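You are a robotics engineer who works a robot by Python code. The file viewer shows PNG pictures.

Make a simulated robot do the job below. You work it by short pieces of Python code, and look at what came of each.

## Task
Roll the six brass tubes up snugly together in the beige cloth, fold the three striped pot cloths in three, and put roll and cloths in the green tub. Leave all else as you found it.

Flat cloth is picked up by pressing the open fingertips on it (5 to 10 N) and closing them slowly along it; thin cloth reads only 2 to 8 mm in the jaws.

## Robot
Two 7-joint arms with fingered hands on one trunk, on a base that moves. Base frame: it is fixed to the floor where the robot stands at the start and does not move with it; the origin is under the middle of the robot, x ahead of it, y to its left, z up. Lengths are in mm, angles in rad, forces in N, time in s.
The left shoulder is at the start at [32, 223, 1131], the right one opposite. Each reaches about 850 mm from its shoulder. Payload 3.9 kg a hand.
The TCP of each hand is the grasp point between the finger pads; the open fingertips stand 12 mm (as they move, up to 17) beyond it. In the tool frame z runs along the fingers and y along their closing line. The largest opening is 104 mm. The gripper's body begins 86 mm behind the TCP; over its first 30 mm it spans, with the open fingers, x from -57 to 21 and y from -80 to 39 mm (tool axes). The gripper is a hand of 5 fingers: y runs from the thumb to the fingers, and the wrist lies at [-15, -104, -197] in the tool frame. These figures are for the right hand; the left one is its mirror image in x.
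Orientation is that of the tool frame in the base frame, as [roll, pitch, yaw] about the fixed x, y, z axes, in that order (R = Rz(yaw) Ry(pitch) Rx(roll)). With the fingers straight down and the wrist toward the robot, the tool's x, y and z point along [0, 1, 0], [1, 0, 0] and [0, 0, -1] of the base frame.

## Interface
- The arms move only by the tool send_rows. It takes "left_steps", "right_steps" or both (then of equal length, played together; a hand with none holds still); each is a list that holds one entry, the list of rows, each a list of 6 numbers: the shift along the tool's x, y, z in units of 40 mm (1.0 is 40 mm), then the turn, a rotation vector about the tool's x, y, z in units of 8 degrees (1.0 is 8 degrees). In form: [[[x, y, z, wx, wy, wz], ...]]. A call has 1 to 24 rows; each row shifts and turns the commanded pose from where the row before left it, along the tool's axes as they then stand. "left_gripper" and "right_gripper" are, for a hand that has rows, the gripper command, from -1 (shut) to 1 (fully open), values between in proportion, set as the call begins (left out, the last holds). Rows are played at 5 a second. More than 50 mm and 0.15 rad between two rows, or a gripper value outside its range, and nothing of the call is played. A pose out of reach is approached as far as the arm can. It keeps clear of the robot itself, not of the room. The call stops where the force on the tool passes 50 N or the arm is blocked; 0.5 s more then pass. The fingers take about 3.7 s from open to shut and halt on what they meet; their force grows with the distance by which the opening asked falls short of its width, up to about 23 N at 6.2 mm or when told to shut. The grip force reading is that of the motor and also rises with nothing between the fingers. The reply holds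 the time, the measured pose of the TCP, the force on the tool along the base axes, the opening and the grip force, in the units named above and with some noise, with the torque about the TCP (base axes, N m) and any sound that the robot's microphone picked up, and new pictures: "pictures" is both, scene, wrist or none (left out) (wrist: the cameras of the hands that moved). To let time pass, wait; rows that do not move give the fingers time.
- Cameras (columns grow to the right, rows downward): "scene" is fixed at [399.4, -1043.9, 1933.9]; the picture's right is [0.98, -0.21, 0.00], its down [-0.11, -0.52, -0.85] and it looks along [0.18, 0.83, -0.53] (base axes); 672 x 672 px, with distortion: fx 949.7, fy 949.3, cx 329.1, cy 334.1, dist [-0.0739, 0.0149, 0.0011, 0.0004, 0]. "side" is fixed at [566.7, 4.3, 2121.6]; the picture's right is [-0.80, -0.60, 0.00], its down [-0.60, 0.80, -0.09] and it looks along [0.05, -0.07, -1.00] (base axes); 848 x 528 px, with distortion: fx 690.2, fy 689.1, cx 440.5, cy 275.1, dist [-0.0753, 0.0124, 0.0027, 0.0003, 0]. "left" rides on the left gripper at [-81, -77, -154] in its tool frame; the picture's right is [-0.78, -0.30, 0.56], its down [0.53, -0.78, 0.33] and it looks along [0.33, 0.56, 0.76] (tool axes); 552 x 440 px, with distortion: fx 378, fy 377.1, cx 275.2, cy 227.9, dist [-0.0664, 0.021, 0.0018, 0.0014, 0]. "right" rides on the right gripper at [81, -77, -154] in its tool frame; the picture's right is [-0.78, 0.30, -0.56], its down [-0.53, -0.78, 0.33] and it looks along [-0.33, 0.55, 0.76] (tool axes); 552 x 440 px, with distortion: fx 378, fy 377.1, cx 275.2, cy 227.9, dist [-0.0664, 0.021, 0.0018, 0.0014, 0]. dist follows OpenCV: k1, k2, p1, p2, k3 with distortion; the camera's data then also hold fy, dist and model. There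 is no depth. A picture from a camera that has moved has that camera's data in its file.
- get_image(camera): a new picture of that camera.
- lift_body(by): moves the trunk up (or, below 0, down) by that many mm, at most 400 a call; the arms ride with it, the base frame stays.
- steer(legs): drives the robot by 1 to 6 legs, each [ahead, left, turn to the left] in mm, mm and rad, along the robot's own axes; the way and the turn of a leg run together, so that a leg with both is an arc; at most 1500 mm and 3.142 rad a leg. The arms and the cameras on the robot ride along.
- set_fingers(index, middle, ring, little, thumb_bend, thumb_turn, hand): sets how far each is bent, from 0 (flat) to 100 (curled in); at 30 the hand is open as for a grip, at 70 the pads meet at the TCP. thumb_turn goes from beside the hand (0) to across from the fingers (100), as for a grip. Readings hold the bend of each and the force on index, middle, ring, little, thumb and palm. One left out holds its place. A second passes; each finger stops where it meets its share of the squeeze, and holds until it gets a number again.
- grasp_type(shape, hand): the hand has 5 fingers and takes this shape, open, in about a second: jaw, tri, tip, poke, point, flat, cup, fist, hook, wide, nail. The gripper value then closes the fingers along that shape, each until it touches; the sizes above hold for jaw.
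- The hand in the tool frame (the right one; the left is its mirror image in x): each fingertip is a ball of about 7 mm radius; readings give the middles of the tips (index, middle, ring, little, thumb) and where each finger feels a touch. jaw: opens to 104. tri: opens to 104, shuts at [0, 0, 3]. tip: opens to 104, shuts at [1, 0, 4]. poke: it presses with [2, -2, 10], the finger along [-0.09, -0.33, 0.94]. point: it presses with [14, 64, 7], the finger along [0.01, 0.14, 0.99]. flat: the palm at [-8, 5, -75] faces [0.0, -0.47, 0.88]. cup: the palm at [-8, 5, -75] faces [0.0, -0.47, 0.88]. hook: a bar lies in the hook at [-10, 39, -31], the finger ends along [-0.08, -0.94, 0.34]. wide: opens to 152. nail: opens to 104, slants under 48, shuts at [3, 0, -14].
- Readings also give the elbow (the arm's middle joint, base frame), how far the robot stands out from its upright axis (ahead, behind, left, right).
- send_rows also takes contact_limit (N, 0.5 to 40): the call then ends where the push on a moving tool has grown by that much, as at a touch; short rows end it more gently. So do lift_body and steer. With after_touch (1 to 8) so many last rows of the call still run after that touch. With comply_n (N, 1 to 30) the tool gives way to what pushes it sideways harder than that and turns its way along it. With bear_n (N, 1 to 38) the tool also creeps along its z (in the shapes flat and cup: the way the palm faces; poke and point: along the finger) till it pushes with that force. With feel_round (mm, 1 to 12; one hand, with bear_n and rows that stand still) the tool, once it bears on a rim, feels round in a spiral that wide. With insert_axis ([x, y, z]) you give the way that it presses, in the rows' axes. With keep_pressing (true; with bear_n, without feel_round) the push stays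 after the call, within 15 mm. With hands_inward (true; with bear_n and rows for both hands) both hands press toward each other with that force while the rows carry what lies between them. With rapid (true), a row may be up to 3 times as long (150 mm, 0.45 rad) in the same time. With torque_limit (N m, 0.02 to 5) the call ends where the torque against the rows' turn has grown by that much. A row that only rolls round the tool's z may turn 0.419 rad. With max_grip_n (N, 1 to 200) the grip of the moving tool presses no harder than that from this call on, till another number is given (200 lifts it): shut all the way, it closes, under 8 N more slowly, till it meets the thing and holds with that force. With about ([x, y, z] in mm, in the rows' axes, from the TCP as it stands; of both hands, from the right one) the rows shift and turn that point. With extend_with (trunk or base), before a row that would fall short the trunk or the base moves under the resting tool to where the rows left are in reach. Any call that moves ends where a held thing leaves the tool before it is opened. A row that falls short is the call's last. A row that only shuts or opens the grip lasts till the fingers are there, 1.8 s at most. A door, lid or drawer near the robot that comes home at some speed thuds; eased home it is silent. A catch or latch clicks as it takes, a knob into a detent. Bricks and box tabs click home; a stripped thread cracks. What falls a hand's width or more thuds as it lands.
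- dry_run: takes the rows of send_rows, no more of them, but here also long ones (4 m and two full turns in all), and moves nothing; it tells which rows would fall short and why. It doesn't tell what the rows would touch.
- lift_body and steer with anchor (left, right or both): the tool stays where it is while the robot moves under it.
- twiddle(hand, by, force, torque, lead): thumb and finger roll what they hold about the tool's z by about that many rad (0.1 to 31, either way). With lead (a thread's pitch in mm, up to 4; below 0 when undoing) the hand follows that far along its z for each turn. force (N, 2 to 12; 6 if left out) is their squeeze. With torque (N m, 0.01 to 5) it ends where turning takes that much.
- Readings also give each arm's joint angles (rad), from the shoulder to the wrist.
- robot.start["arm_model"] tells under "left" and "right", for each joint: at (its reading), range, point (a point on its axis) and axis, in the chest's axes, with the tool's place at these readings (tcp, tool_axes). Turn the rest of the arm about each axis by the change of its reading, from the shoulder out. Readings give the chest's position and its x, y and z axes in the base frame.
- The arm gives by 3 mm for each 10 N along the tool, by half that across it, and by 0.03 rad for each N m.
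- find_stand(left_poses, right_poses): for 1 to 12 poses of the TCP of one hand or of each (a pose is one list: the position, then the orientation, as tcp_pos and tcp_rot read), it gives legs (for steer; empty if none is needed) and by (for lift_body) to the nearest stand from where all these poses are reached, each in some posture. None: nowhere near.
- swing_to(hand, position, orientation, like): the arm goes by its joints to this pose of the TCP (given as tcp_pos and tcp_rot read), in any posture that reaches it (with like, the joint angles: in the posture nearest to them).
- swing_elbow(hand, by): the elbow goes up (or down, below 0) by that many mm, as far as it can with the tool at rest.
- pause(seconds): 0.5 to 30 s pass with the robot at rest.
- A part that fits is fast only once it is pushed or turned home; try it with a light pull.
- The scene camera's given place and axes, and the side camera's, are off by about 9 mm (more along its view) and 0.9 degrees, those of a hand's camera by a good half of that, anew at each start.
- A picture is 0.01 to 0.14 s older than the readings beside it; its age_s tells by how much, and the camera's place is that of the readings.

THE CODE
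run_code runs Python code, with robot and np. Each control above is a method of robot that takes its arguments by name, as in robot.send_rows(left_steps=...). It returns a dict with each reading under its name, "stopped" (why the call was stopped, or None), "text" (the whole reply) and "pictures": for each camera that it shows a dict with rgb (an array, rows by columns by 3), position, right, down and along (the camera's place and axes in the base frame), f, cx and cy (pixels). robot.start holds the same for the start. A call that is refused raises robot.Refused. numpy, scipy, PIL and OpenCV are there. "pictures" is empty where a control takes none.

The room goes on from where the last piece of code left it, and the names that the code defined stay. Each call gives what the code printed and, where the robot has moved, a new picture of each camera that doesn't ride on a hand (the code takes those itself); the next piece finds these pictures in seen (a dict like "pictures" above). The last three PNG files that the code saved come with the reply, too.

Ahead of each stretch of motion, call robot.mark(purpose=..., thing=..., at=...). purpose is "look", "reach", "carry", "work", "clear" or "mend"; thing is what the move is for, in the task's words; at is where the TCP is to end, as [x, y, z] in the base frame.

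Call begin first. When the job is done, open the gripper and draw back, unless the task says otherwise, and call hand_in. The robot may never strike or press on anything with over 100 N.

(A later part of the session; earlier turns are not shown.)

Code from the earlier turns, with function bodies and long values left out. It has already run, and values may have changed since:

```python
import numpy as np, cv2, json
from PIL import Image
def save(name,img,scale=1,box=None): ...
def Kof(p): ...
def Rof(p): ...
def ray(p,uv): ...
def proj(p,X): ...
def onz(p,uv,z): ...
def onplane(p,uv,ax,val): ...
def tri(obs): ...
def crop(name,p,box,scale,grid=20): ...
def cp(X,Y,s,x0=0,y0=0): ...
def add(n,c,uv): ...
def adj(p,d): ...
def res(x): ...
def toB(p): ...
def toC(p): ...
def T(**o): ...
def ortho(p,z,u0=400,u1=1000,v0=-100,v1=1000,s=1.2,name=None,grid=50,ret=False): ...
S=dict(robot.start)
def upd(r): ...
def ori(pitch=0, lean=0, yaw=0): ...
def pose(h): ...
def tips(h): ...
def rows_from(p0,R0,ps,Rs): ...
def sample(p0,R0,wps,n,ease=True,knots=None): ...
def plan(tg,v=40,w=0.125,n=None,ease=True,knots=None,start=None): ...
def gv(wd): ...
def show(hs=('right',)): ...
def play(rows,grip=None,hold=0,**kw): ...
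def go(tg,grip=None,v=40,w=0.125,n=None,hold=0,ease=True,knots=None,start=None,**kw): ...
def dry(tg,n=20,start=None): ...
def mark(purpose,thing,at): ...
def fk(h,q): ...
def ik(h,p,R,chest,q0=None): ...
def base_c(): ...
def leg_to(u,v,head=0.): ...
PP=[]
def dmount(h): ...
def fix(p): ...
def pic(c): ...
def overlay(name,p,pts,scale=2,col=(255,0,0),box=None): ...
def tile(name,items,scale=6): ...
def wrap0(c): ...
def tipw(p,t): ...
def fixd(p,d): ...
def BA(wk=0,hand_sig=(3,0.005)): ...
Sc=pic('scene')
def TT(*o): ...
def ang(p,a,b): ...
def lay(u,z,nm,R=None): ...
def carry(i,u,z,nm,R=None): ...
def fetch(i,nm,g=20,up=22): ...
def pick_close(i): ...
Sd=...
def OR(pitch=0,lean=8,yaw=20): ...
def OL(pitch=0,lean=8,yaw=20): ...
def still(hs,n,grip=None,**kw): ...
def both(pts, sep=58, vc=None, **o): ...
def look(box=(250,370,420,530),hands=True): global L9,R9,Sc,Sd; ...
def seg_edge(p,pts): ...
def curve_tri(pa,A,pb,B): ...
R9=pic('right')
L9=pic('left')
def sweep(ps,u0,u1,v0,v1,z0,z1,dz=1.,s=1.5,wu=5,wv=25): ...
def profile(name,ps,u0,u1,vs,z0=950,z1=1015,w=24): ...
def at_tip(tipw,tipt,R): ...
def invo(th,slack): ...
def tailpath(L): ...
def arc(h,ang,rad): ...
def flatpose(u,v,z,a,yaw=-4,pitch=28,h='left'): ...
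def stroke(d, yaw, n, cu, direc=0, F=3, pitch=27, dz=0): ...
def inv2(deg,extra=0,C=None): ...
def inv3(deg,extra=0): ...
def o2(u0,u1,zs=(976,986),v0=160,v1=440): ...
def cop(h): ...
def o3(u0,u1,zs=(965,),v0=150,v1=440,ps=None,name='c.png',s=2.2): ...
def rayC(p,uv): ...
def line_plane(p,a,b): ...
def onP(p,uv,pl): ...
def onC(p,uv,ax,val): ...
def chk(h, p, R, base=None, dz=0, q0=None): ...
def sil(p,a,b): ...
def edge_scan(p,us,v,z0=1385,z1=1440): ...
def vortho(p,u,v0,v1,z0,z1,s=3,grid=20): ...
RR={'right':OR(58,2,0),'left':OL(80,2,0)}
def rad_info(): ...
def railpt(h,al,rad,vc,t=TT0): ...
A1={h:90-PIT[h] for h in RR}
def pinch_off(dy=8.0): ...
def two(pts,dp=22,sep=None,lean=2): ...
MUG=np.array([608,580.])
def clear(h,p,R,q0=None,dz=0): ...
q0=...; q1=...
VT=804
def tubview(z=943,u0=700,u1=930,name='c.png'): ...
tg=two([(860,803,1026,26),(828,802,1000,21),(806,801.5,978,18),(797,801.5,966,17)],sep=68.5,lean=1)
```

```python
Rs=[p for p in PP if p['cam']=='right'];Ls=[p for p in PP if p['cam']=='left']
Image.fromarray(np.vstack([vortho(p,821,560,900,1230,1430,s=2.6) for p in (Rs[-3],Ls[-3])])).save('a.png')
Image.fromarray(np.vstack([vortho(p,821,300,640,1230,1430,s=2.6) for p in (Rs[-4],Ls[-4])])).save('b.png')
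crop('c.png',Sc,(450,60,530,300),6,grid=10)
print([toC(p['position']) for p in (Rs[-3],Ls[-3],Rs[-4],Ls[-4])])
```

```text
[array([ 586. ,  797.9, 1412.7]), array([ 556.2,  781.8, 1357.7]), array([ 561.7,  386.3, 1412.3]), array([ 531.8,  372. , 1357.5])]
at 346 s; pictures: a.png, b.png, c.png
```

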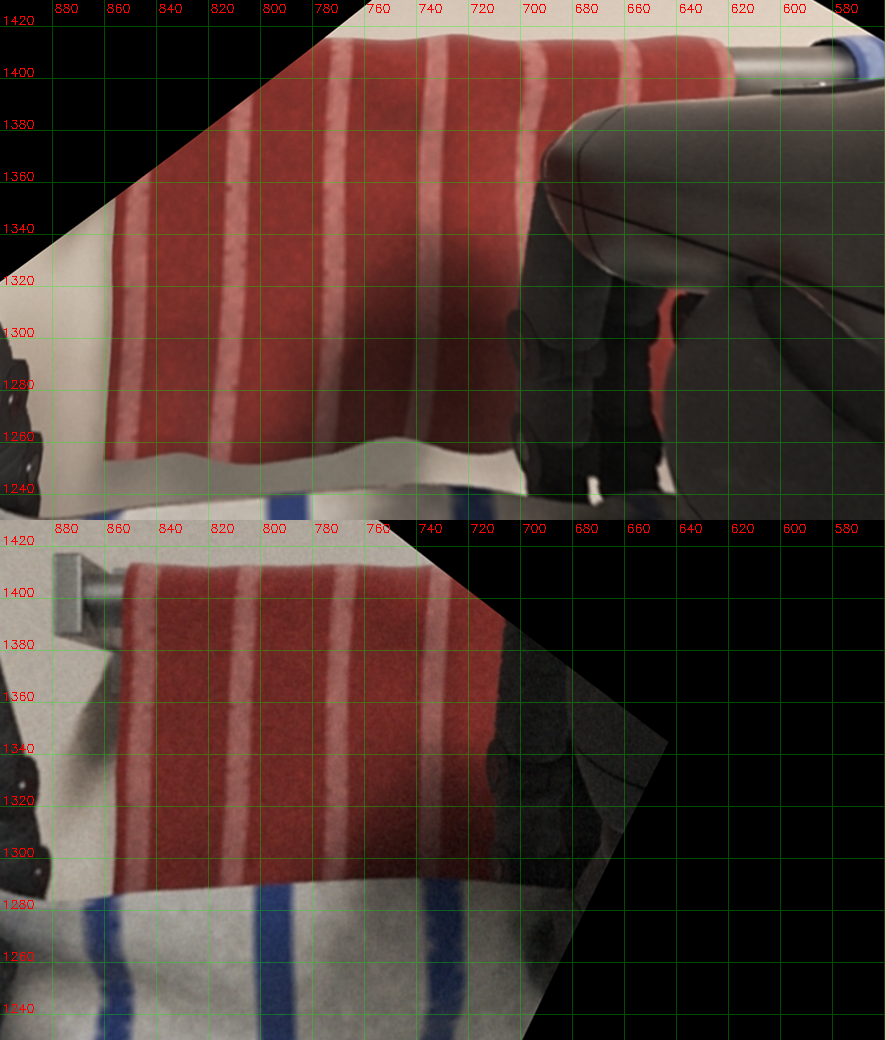

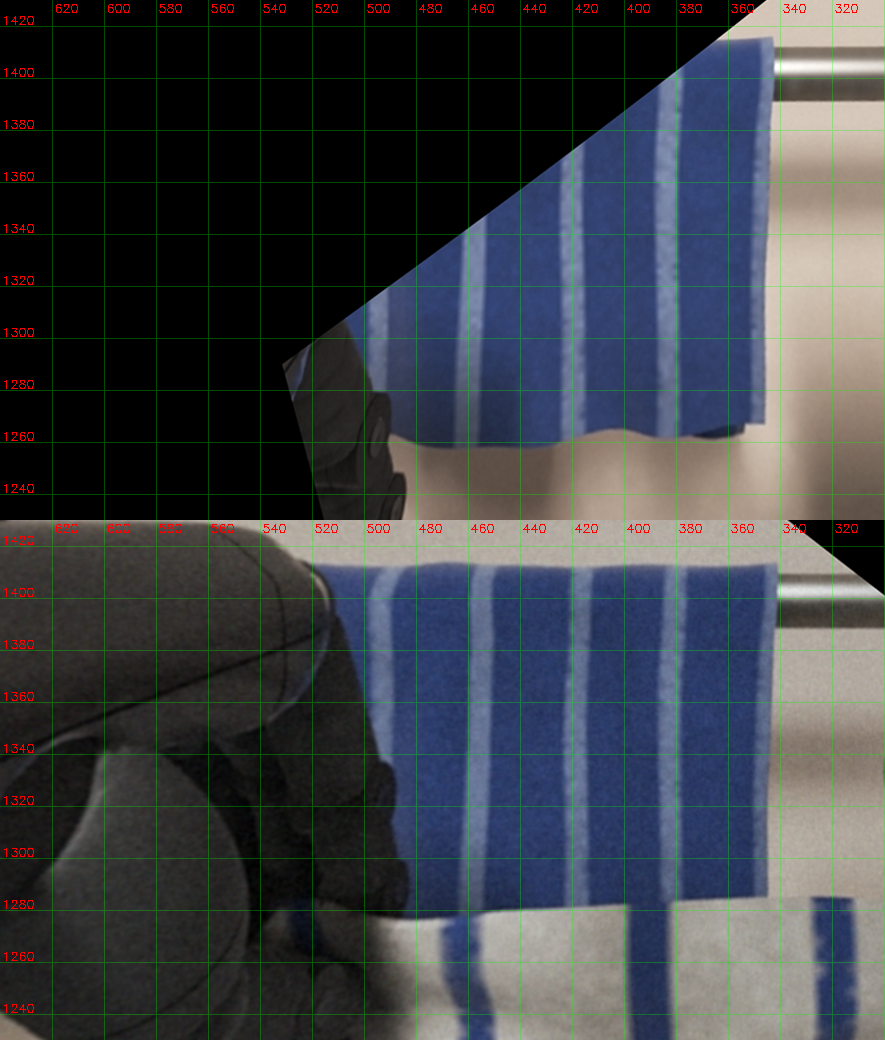

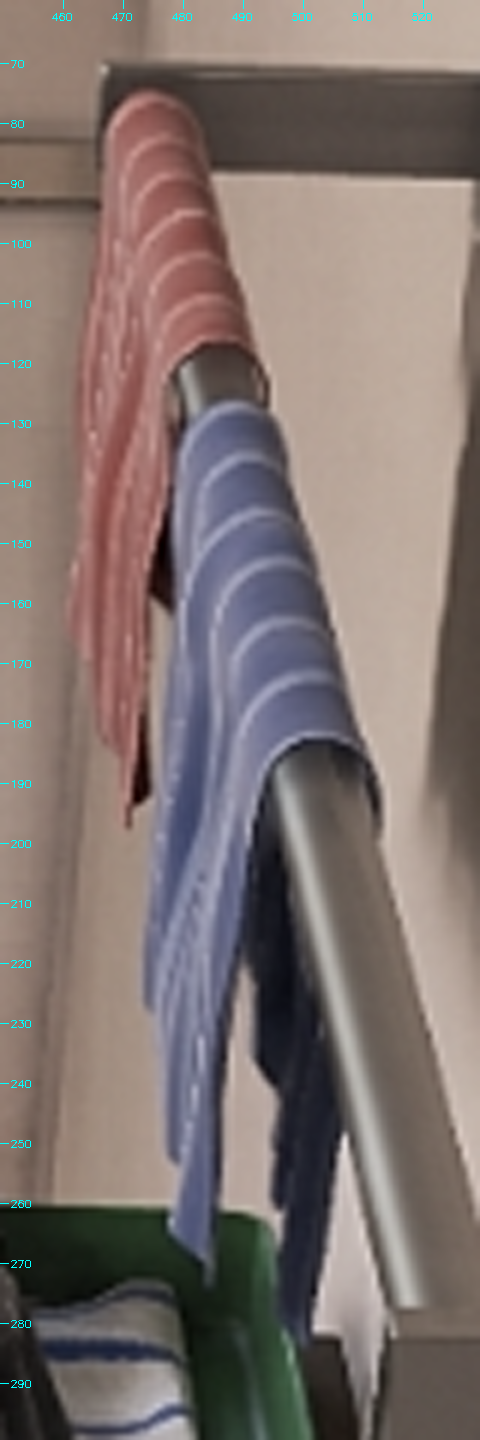

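```python
def release(du=-26,g=22):
    tg={}
    for h in ('left','right'):
        p,R=pose(h);inw=np.array([0,-1. if h=='left' else 1.,0])
        tg[h]=[(p+[-2,0,2]+inw,R),(p+[du*0.45,0,5]+inw*2,R),(p+[du,0,12]+inw*2,R),(p+[du-14,0,45]+inw*2,R)]
    go(tg,grip={'left':g,'right':g},n=8,ease=False,knots=[0,.3,.55,.8,1])
mark('clear','white striped pot cloth',[757,802,1011])
release()
look((380,170,530,345));tubview(z=948,name='c.png');Image.open('a.png').save('b.png')
VW=735;A0={'right':-90,'left':-99}
def to_rail(via):
    tg=two(via)
    for h in tg: tg[h]+= [railpt(h,A0[h]+3,55,VW),railpt(h,A0[h],19.2,VW)]
    return tg
show(['left','right'])
```

```text
left t 348.8 tcp [ 756.6  868.1 1011.5] z [ 63.  -2. -78.] y [78. -0. 63.] F [-0.1  0.1  0.4] w 22.1 g 0.1 ff [0.0, 0.0, 0.1, 0.0, 0.0, 0.0] elbow [ 370.  1118.9 1173. ] stopped None
right t 348.8 tcp [ 757.2  735.3 1011.5] z [ 29.   2. -96.] y [96. -0. 29.] F [ 0.1  0.  -0.1] w 21.6 g 0.1 ff [0.0, 0.1, 0.0, 0.0, 0.1, 0.0] elbow [ 457.4  449.5 1206. ] stopped None
at 349 s; pictures: scene, side, a.png, c.png, b.png
```

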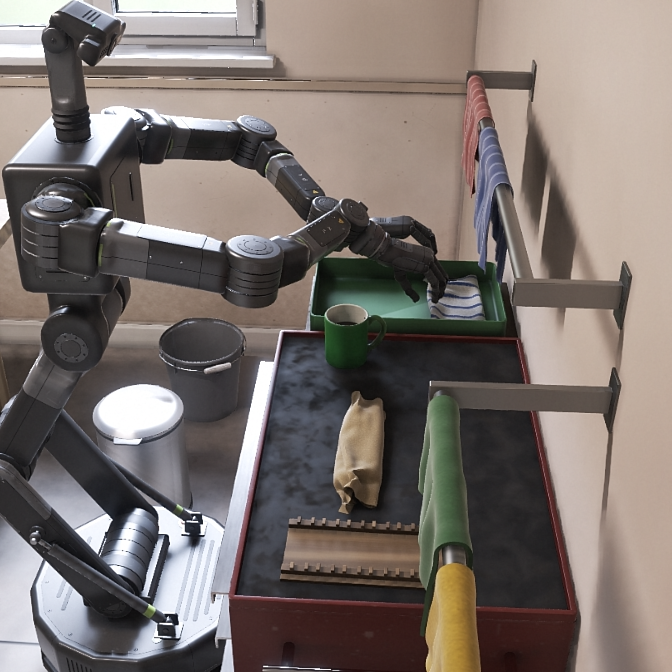

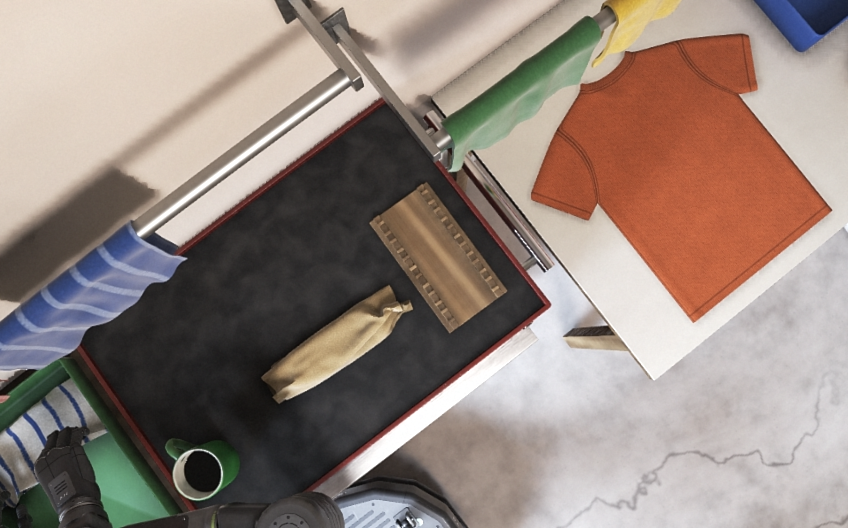

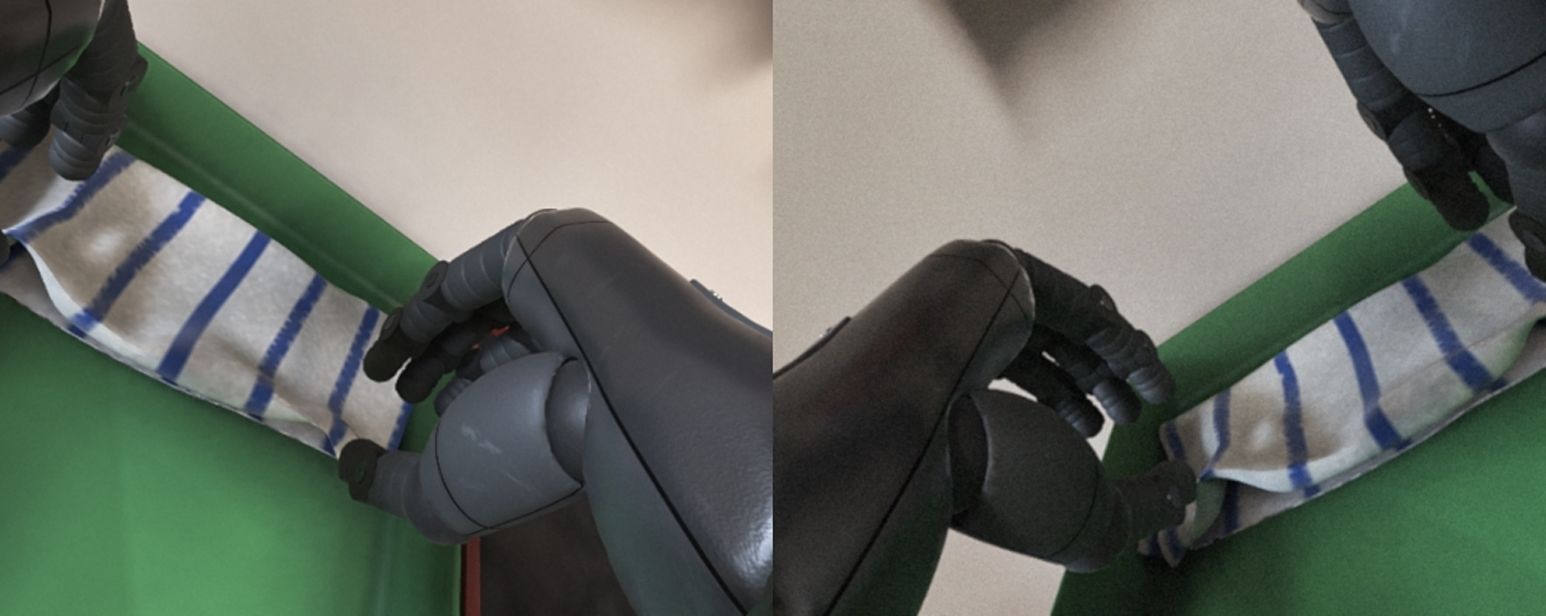

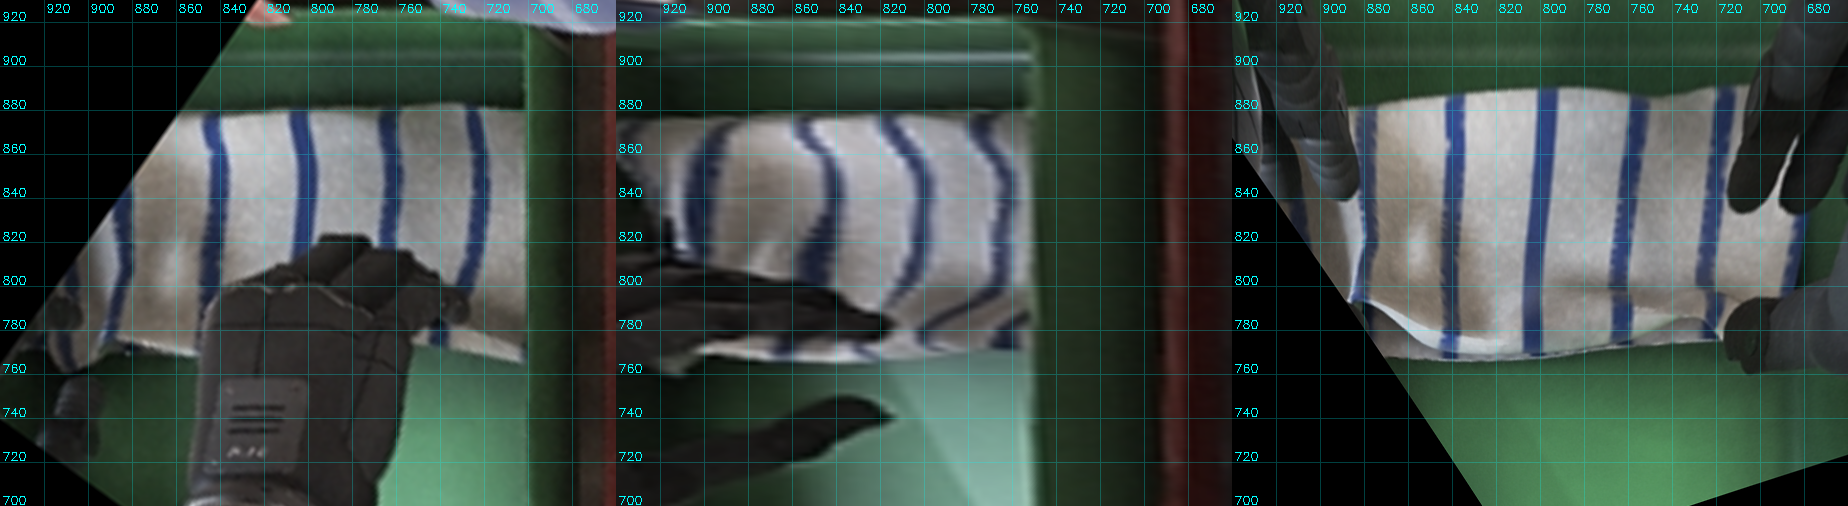

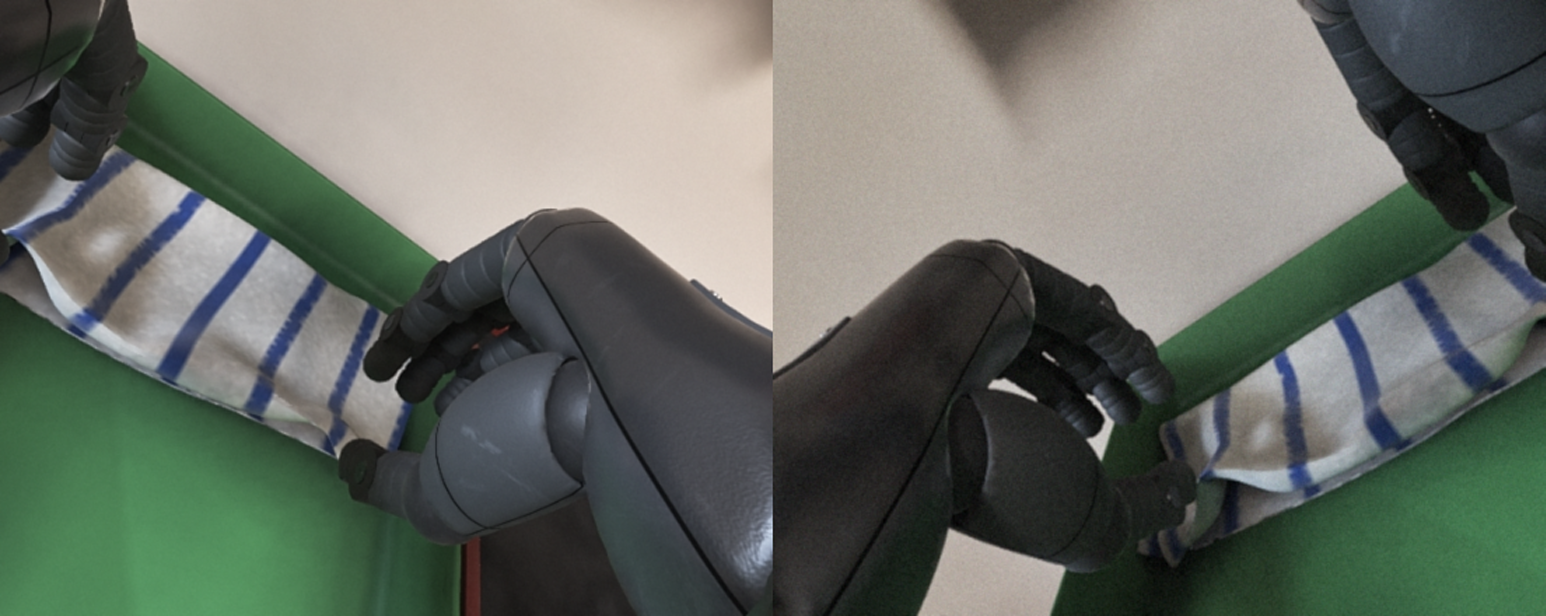

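```python
mark('reach','red striped pot cloth',[800,VW,1380])
tg=to_rail([(735,775,1180,33),(745,742,1330,52)])
dry(tg,n=20)
go(tg,grip={'left':38,'right':38},v=36,w=0.11)
F0={h:toC(S[h+'_ft_force']) for h in RR}
show(['left','right']);rad_info()
look((380,50,530,345));tubview(z=948)
```

```text
every row is in reach
left fingertips at the last pose, as now bent (base frame): [[999.0, 549.0, 1390.0], [1004.0, 565.0, 1389.0], [1005.0, 581.0, 1391.0], [999.0, 599.0, 1394.0], [993.0, 557.0, 1353.0]]
right fingertips at the last pose, as now bent (base frame): [[960.0, 427.0, 1393.0], [956.0, 410.0, 1392.0], [950.0, 395.0, 1394.0], [936.0, 382.0, 1402.0], [939.0, 427.0, 1362.0]]
left t 352.3 tcp [ 805.5  804.2 1373.2] z [ 98.  -3. -17.] y [17.  1. 98.] F [-0.4  0.4  0.3] w 37.6 g 0.1 ff [0.0, 0.0, 0.1, 0.0, 0.0, 0.1] elbow [ 419.3 1069.4 1257. ] stopped None
right t 352.3 tcp [ 795.8  664.8 1379.8] z [ 85.   4. -53.] y [53. -0. 85.] F [-0.1  0.2 -0.3] w 36.9 g 0.0 ff [0.0, 0.1, 0.1, 0.1, 0.0, 0.1] elbow [ 441.2  374.3 1338. ] stopped None
right r [20.3 19.6 21.8] al [-91.6 -94.7 -88.1] F [0. 0. 0.] ff [0.0, 0.1, 0.1, 0.1, 0.0, 0.1] w 36.9
left r [19.4 19.2 22.4] al [-96.8 -99.2 -96.4] F [0. 0. 0.] ff [0.0, 0.0, 0.1, 0.0, 0.0, 0.1] w 37.6
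at 353 s; pictures: scene, side, a.png, b.png, c.png
```

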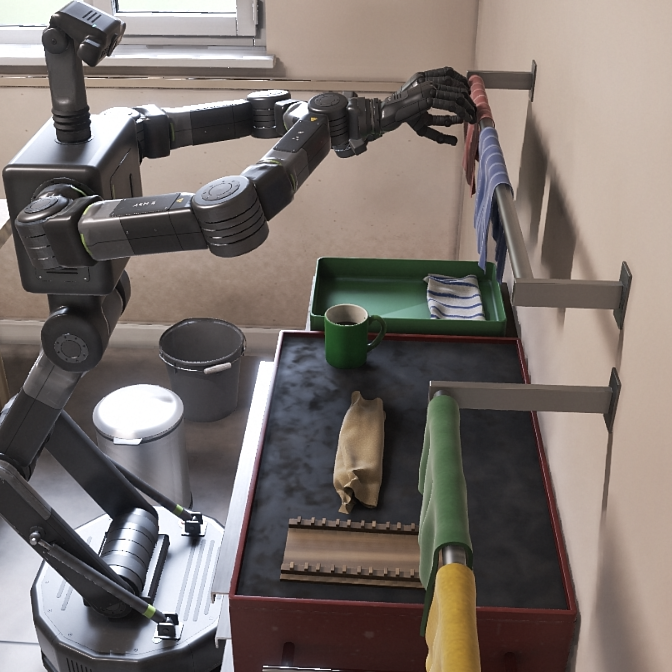

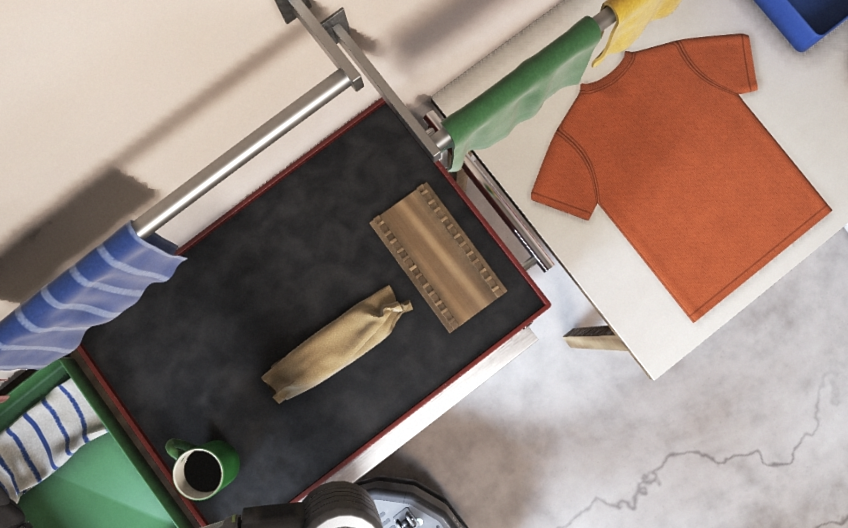

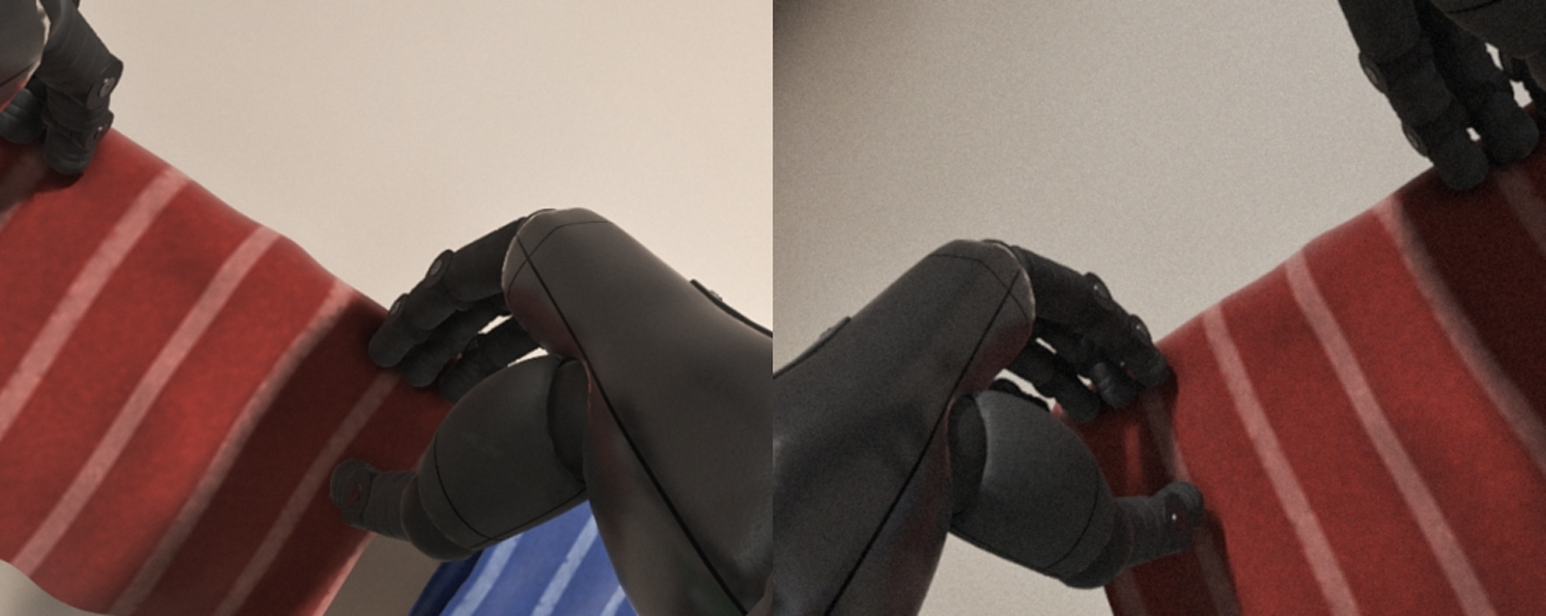

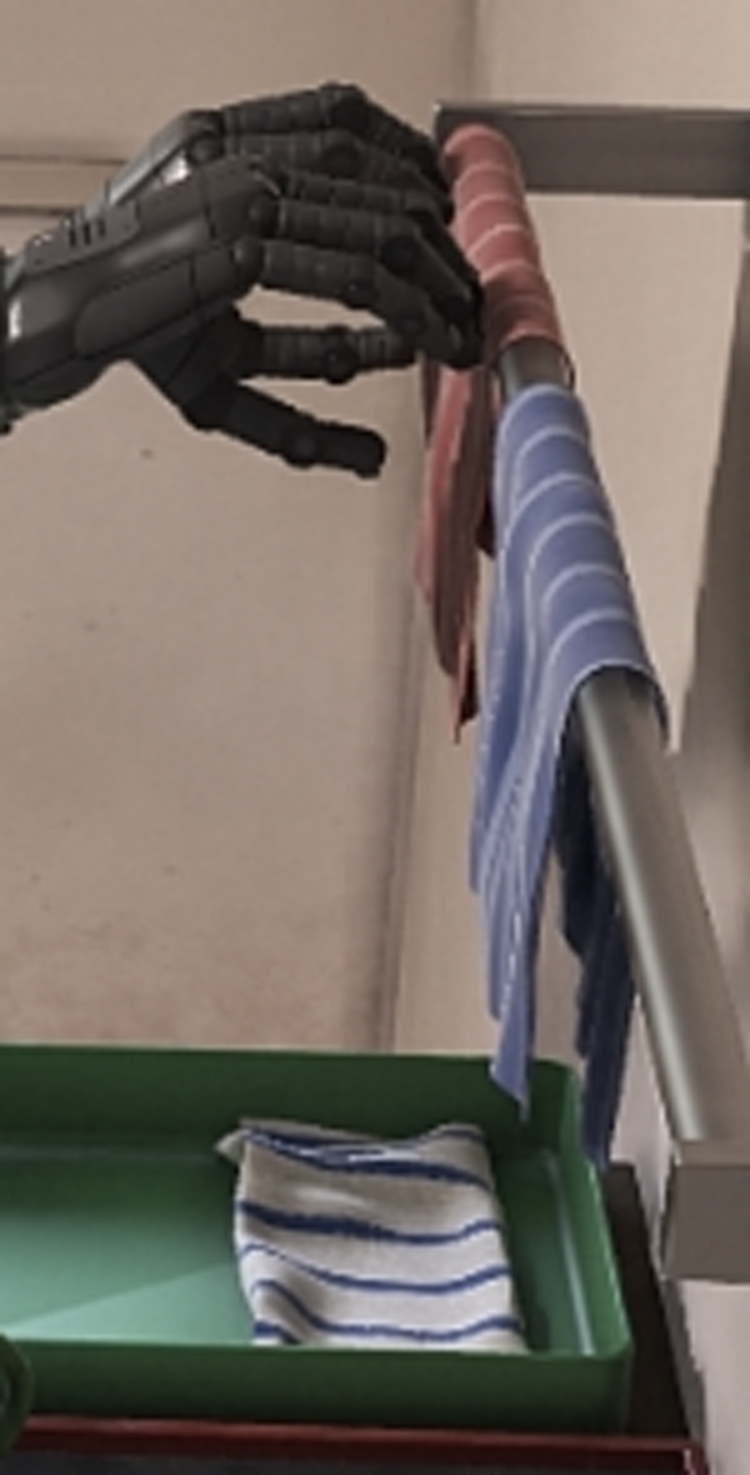

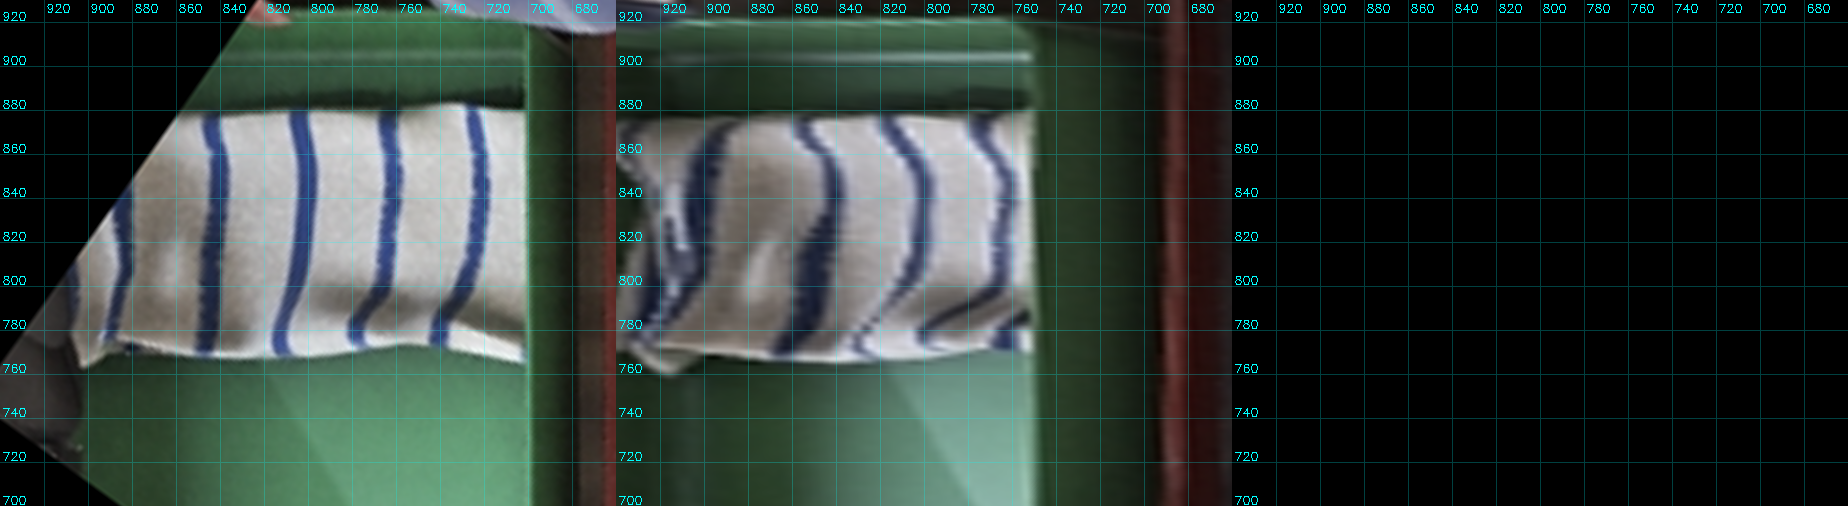

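```python
def stroke(name,N=9):
    mark('work',name+': stroke it over the rail to its third',[830,VW,1395])
    go({h:[railpt(h,A0[h],17.6,VW)]+[railpt(h,a,17.7,VW) for a in np.linspace(A0[h],A1[h],N+1)[1:]] for h in RR},n=N+1,ease=False,knots=np.linspace(0,1,N+2))
    rad_info()
    look((440,40,540,300))
    Image.fromarray(np.hstack([vortho(p,820,VW-130,VW+130,1270,1430,s=3.5) for p in (R9,L9)])).save('c.png')
stroke('red striped pot cloth')
```

```text
right r [17.9 17.5 18.3] al [33.2 37.3 27.2] F [ 0.9 -0.1  1.6] ff [0.0, 0.1, 0.0, 0.0, 0.1, 0.1] w 38.2
left r [17.9 17.4 17.7] al [ 9.7 11.6  1. ] F [ 0.9 -0.2  2.3] ff [0.0, 0.1, 0.0, 0.0, 0.1, 0.1] w 39.3
at 356 s; pictures: scene, side, a.png, b.png, c.png
```

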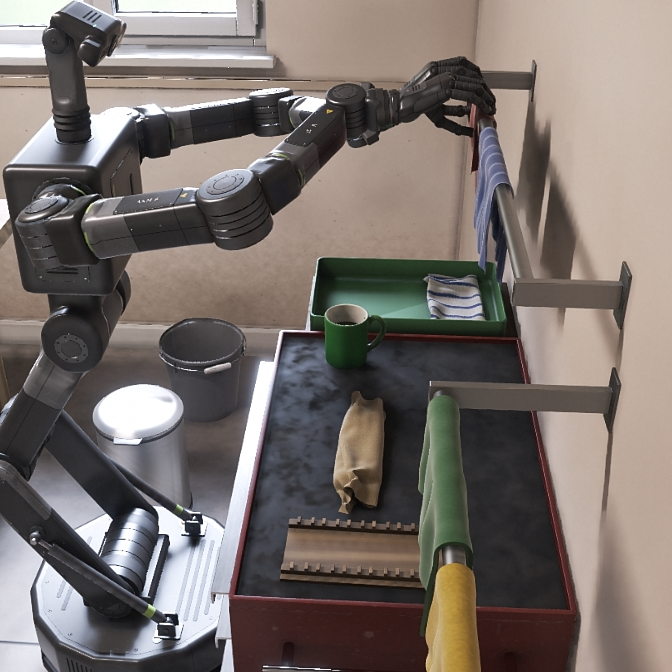

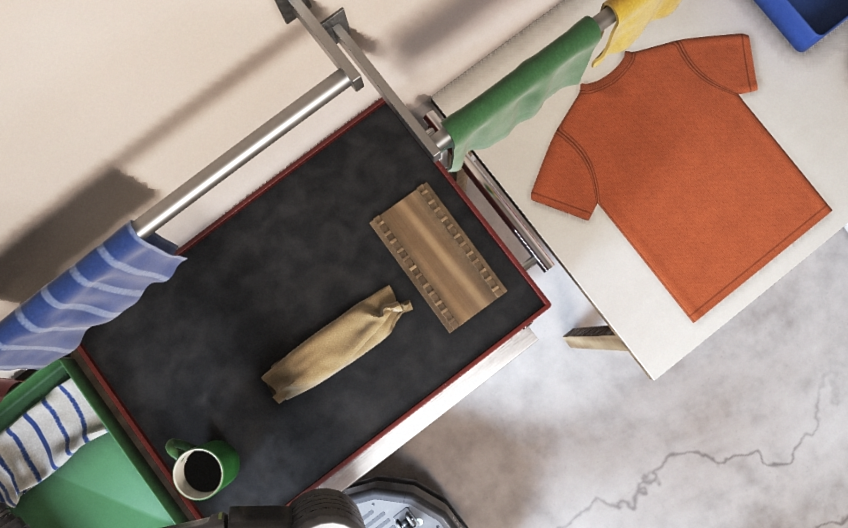

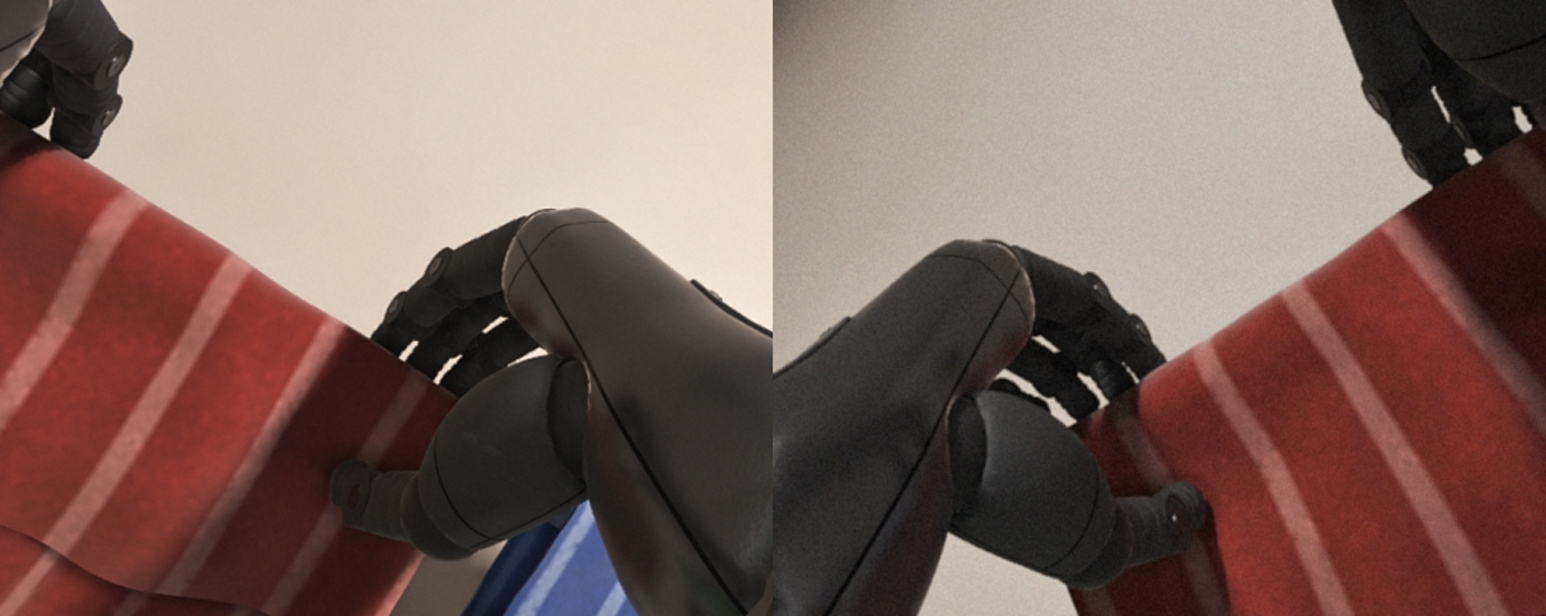

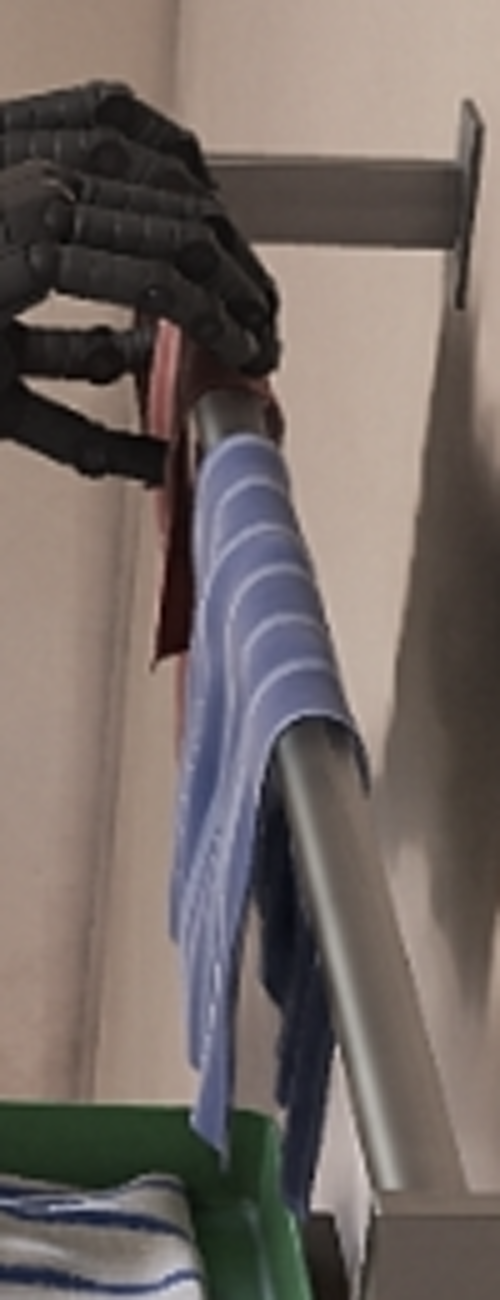

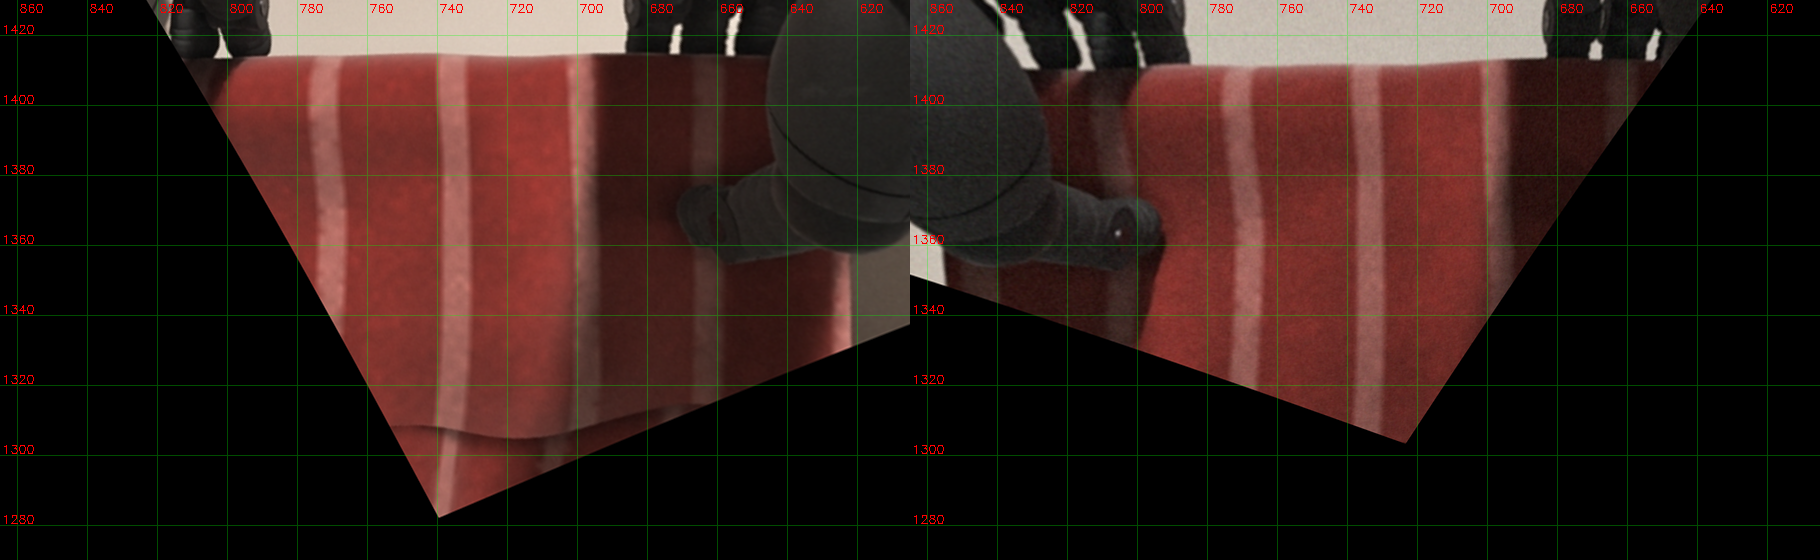

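```python
mark('reach','red striped pot cloth: pinch at its third',[803,VW,1412])
pinch_off()
show(['left','right'])
look((440,40,540,300))
```

```text
left t 360.6 tcp [ 798.   805.4 1405.5] z [ 98.  -4. -18.] y [18. -0. 98.] F [ 0.2 -0.1  0.7] w 1.1 g 12.3 ff [0.0, 0.0, 0.1, 0.0, 0.0, 0.1] elbow [ 417.2 1072.9 1273. ] stopped None
right t 360.6 tcp [ 802.5  665.1 1418.8] z [ 85.   4. -53.] y [53. -0. 85.] F [ 0.5  0.5 -0.4] w 2.9 g 11.5 ff [0.1, 0.0, 0.1, 0.0, 0.1, 0.0] elbow [ 438.2  384.9 1356. ] stopped None
at 361 s; pictures: scene, side, a.png, b.png
```

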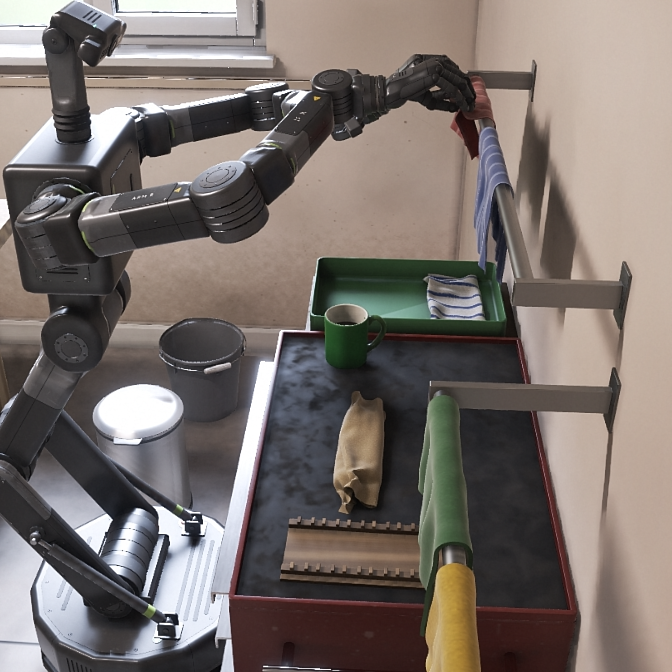

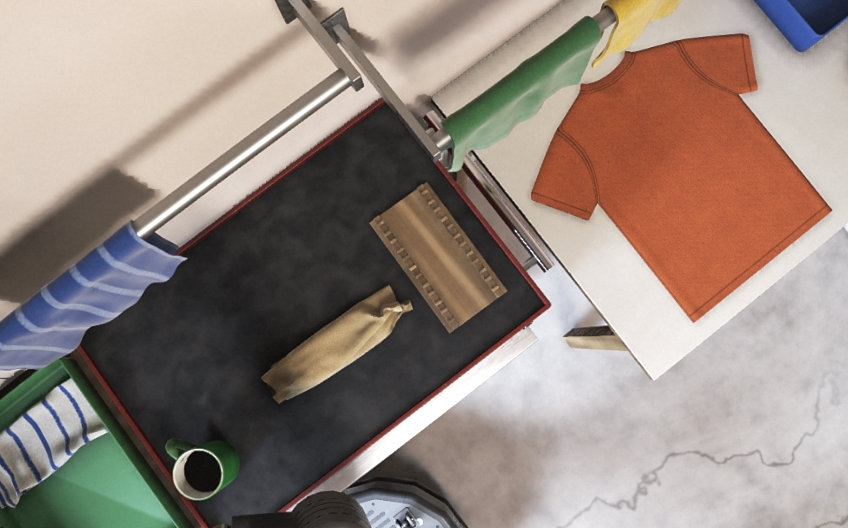

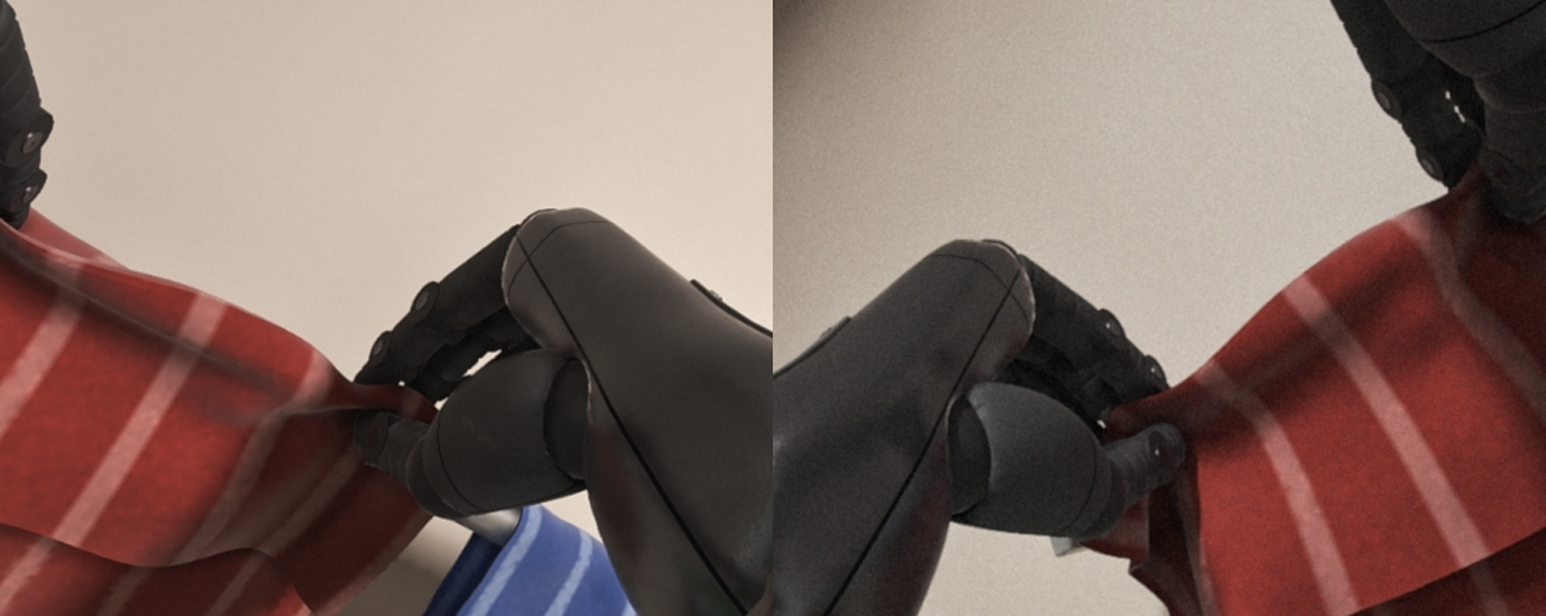

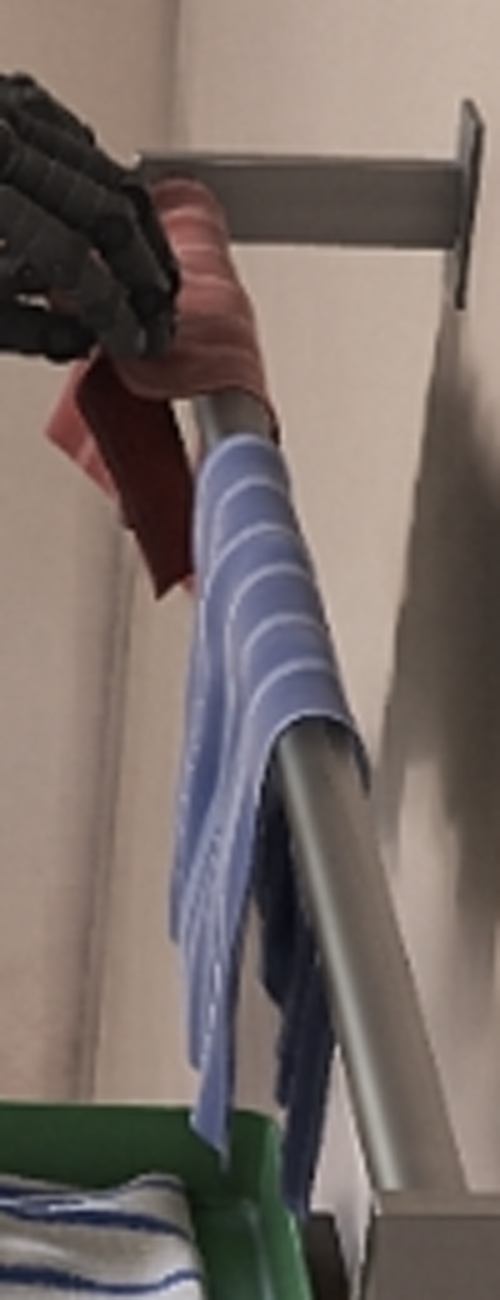

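```python
VT=801
mark('carry','red striped pot cloth',[645,VT,1215])
tg=two([(760,735,1470,46),(700,738,1535,36),(660,765,1470,28),(645,VT,1300,20),(645,VT,1215,17)],sep=71)
dry(tg,n=20)
go(tg,v=30,w=0.1,max_grip_n=15)
show(['left','right'])
look((300,100,520,360))
Image.fromarray(np.hstack([vortho(p,650,VT-150,VT+150,980,1250,s=2.6) for p in (R9,L9)])).save('c.png')
```

```text
every row is in reach
left fingertips at the last pose, as now bent (base frame): [[863.0, 656.0, 1216.0], [866.0, 674.0, 1215.0], [872.0, 689.0, 1220.0], [864.0, 707.0, 1226.0], [854.0, 664.0, 1210.0]]
right fingertips at the last pose, as now bent (base frame): [[827.0, 532.0, 1213.0], [822.0, 516.0, 1213.0], [815.0, 501.0, 1215.0], [807.0, 487.0, 1226.0], [812.0, 530.0, 1211.0]]
left t 367.7 tcp [ 644.6  872.4 1214.8] z [ 63.  -3. -78.] y [78.  0. 63.] F [ 0.3 -0.2  0.5] w 0.0 g 14.9 ff [0.0, 0.0, 0.0, 0.0, 0.0, 0.0] elbow [ 327.  1172.2 1272. ] stopped None
right t 367.7 tcp [ 644.3  730.  1215. ] z [ 29.   3. -96.] y [96.  0. 29.] F [0.2 0.7 0. ] w 2.2 g 14.8 ff [0.0, 0.1, 0.0, 0.0, 0.1, 0.0] elbow [ 451.3  408.4 1329. ] stopped None
at 368 s; pictures: scene, side, a.png, b.png, c.png
```

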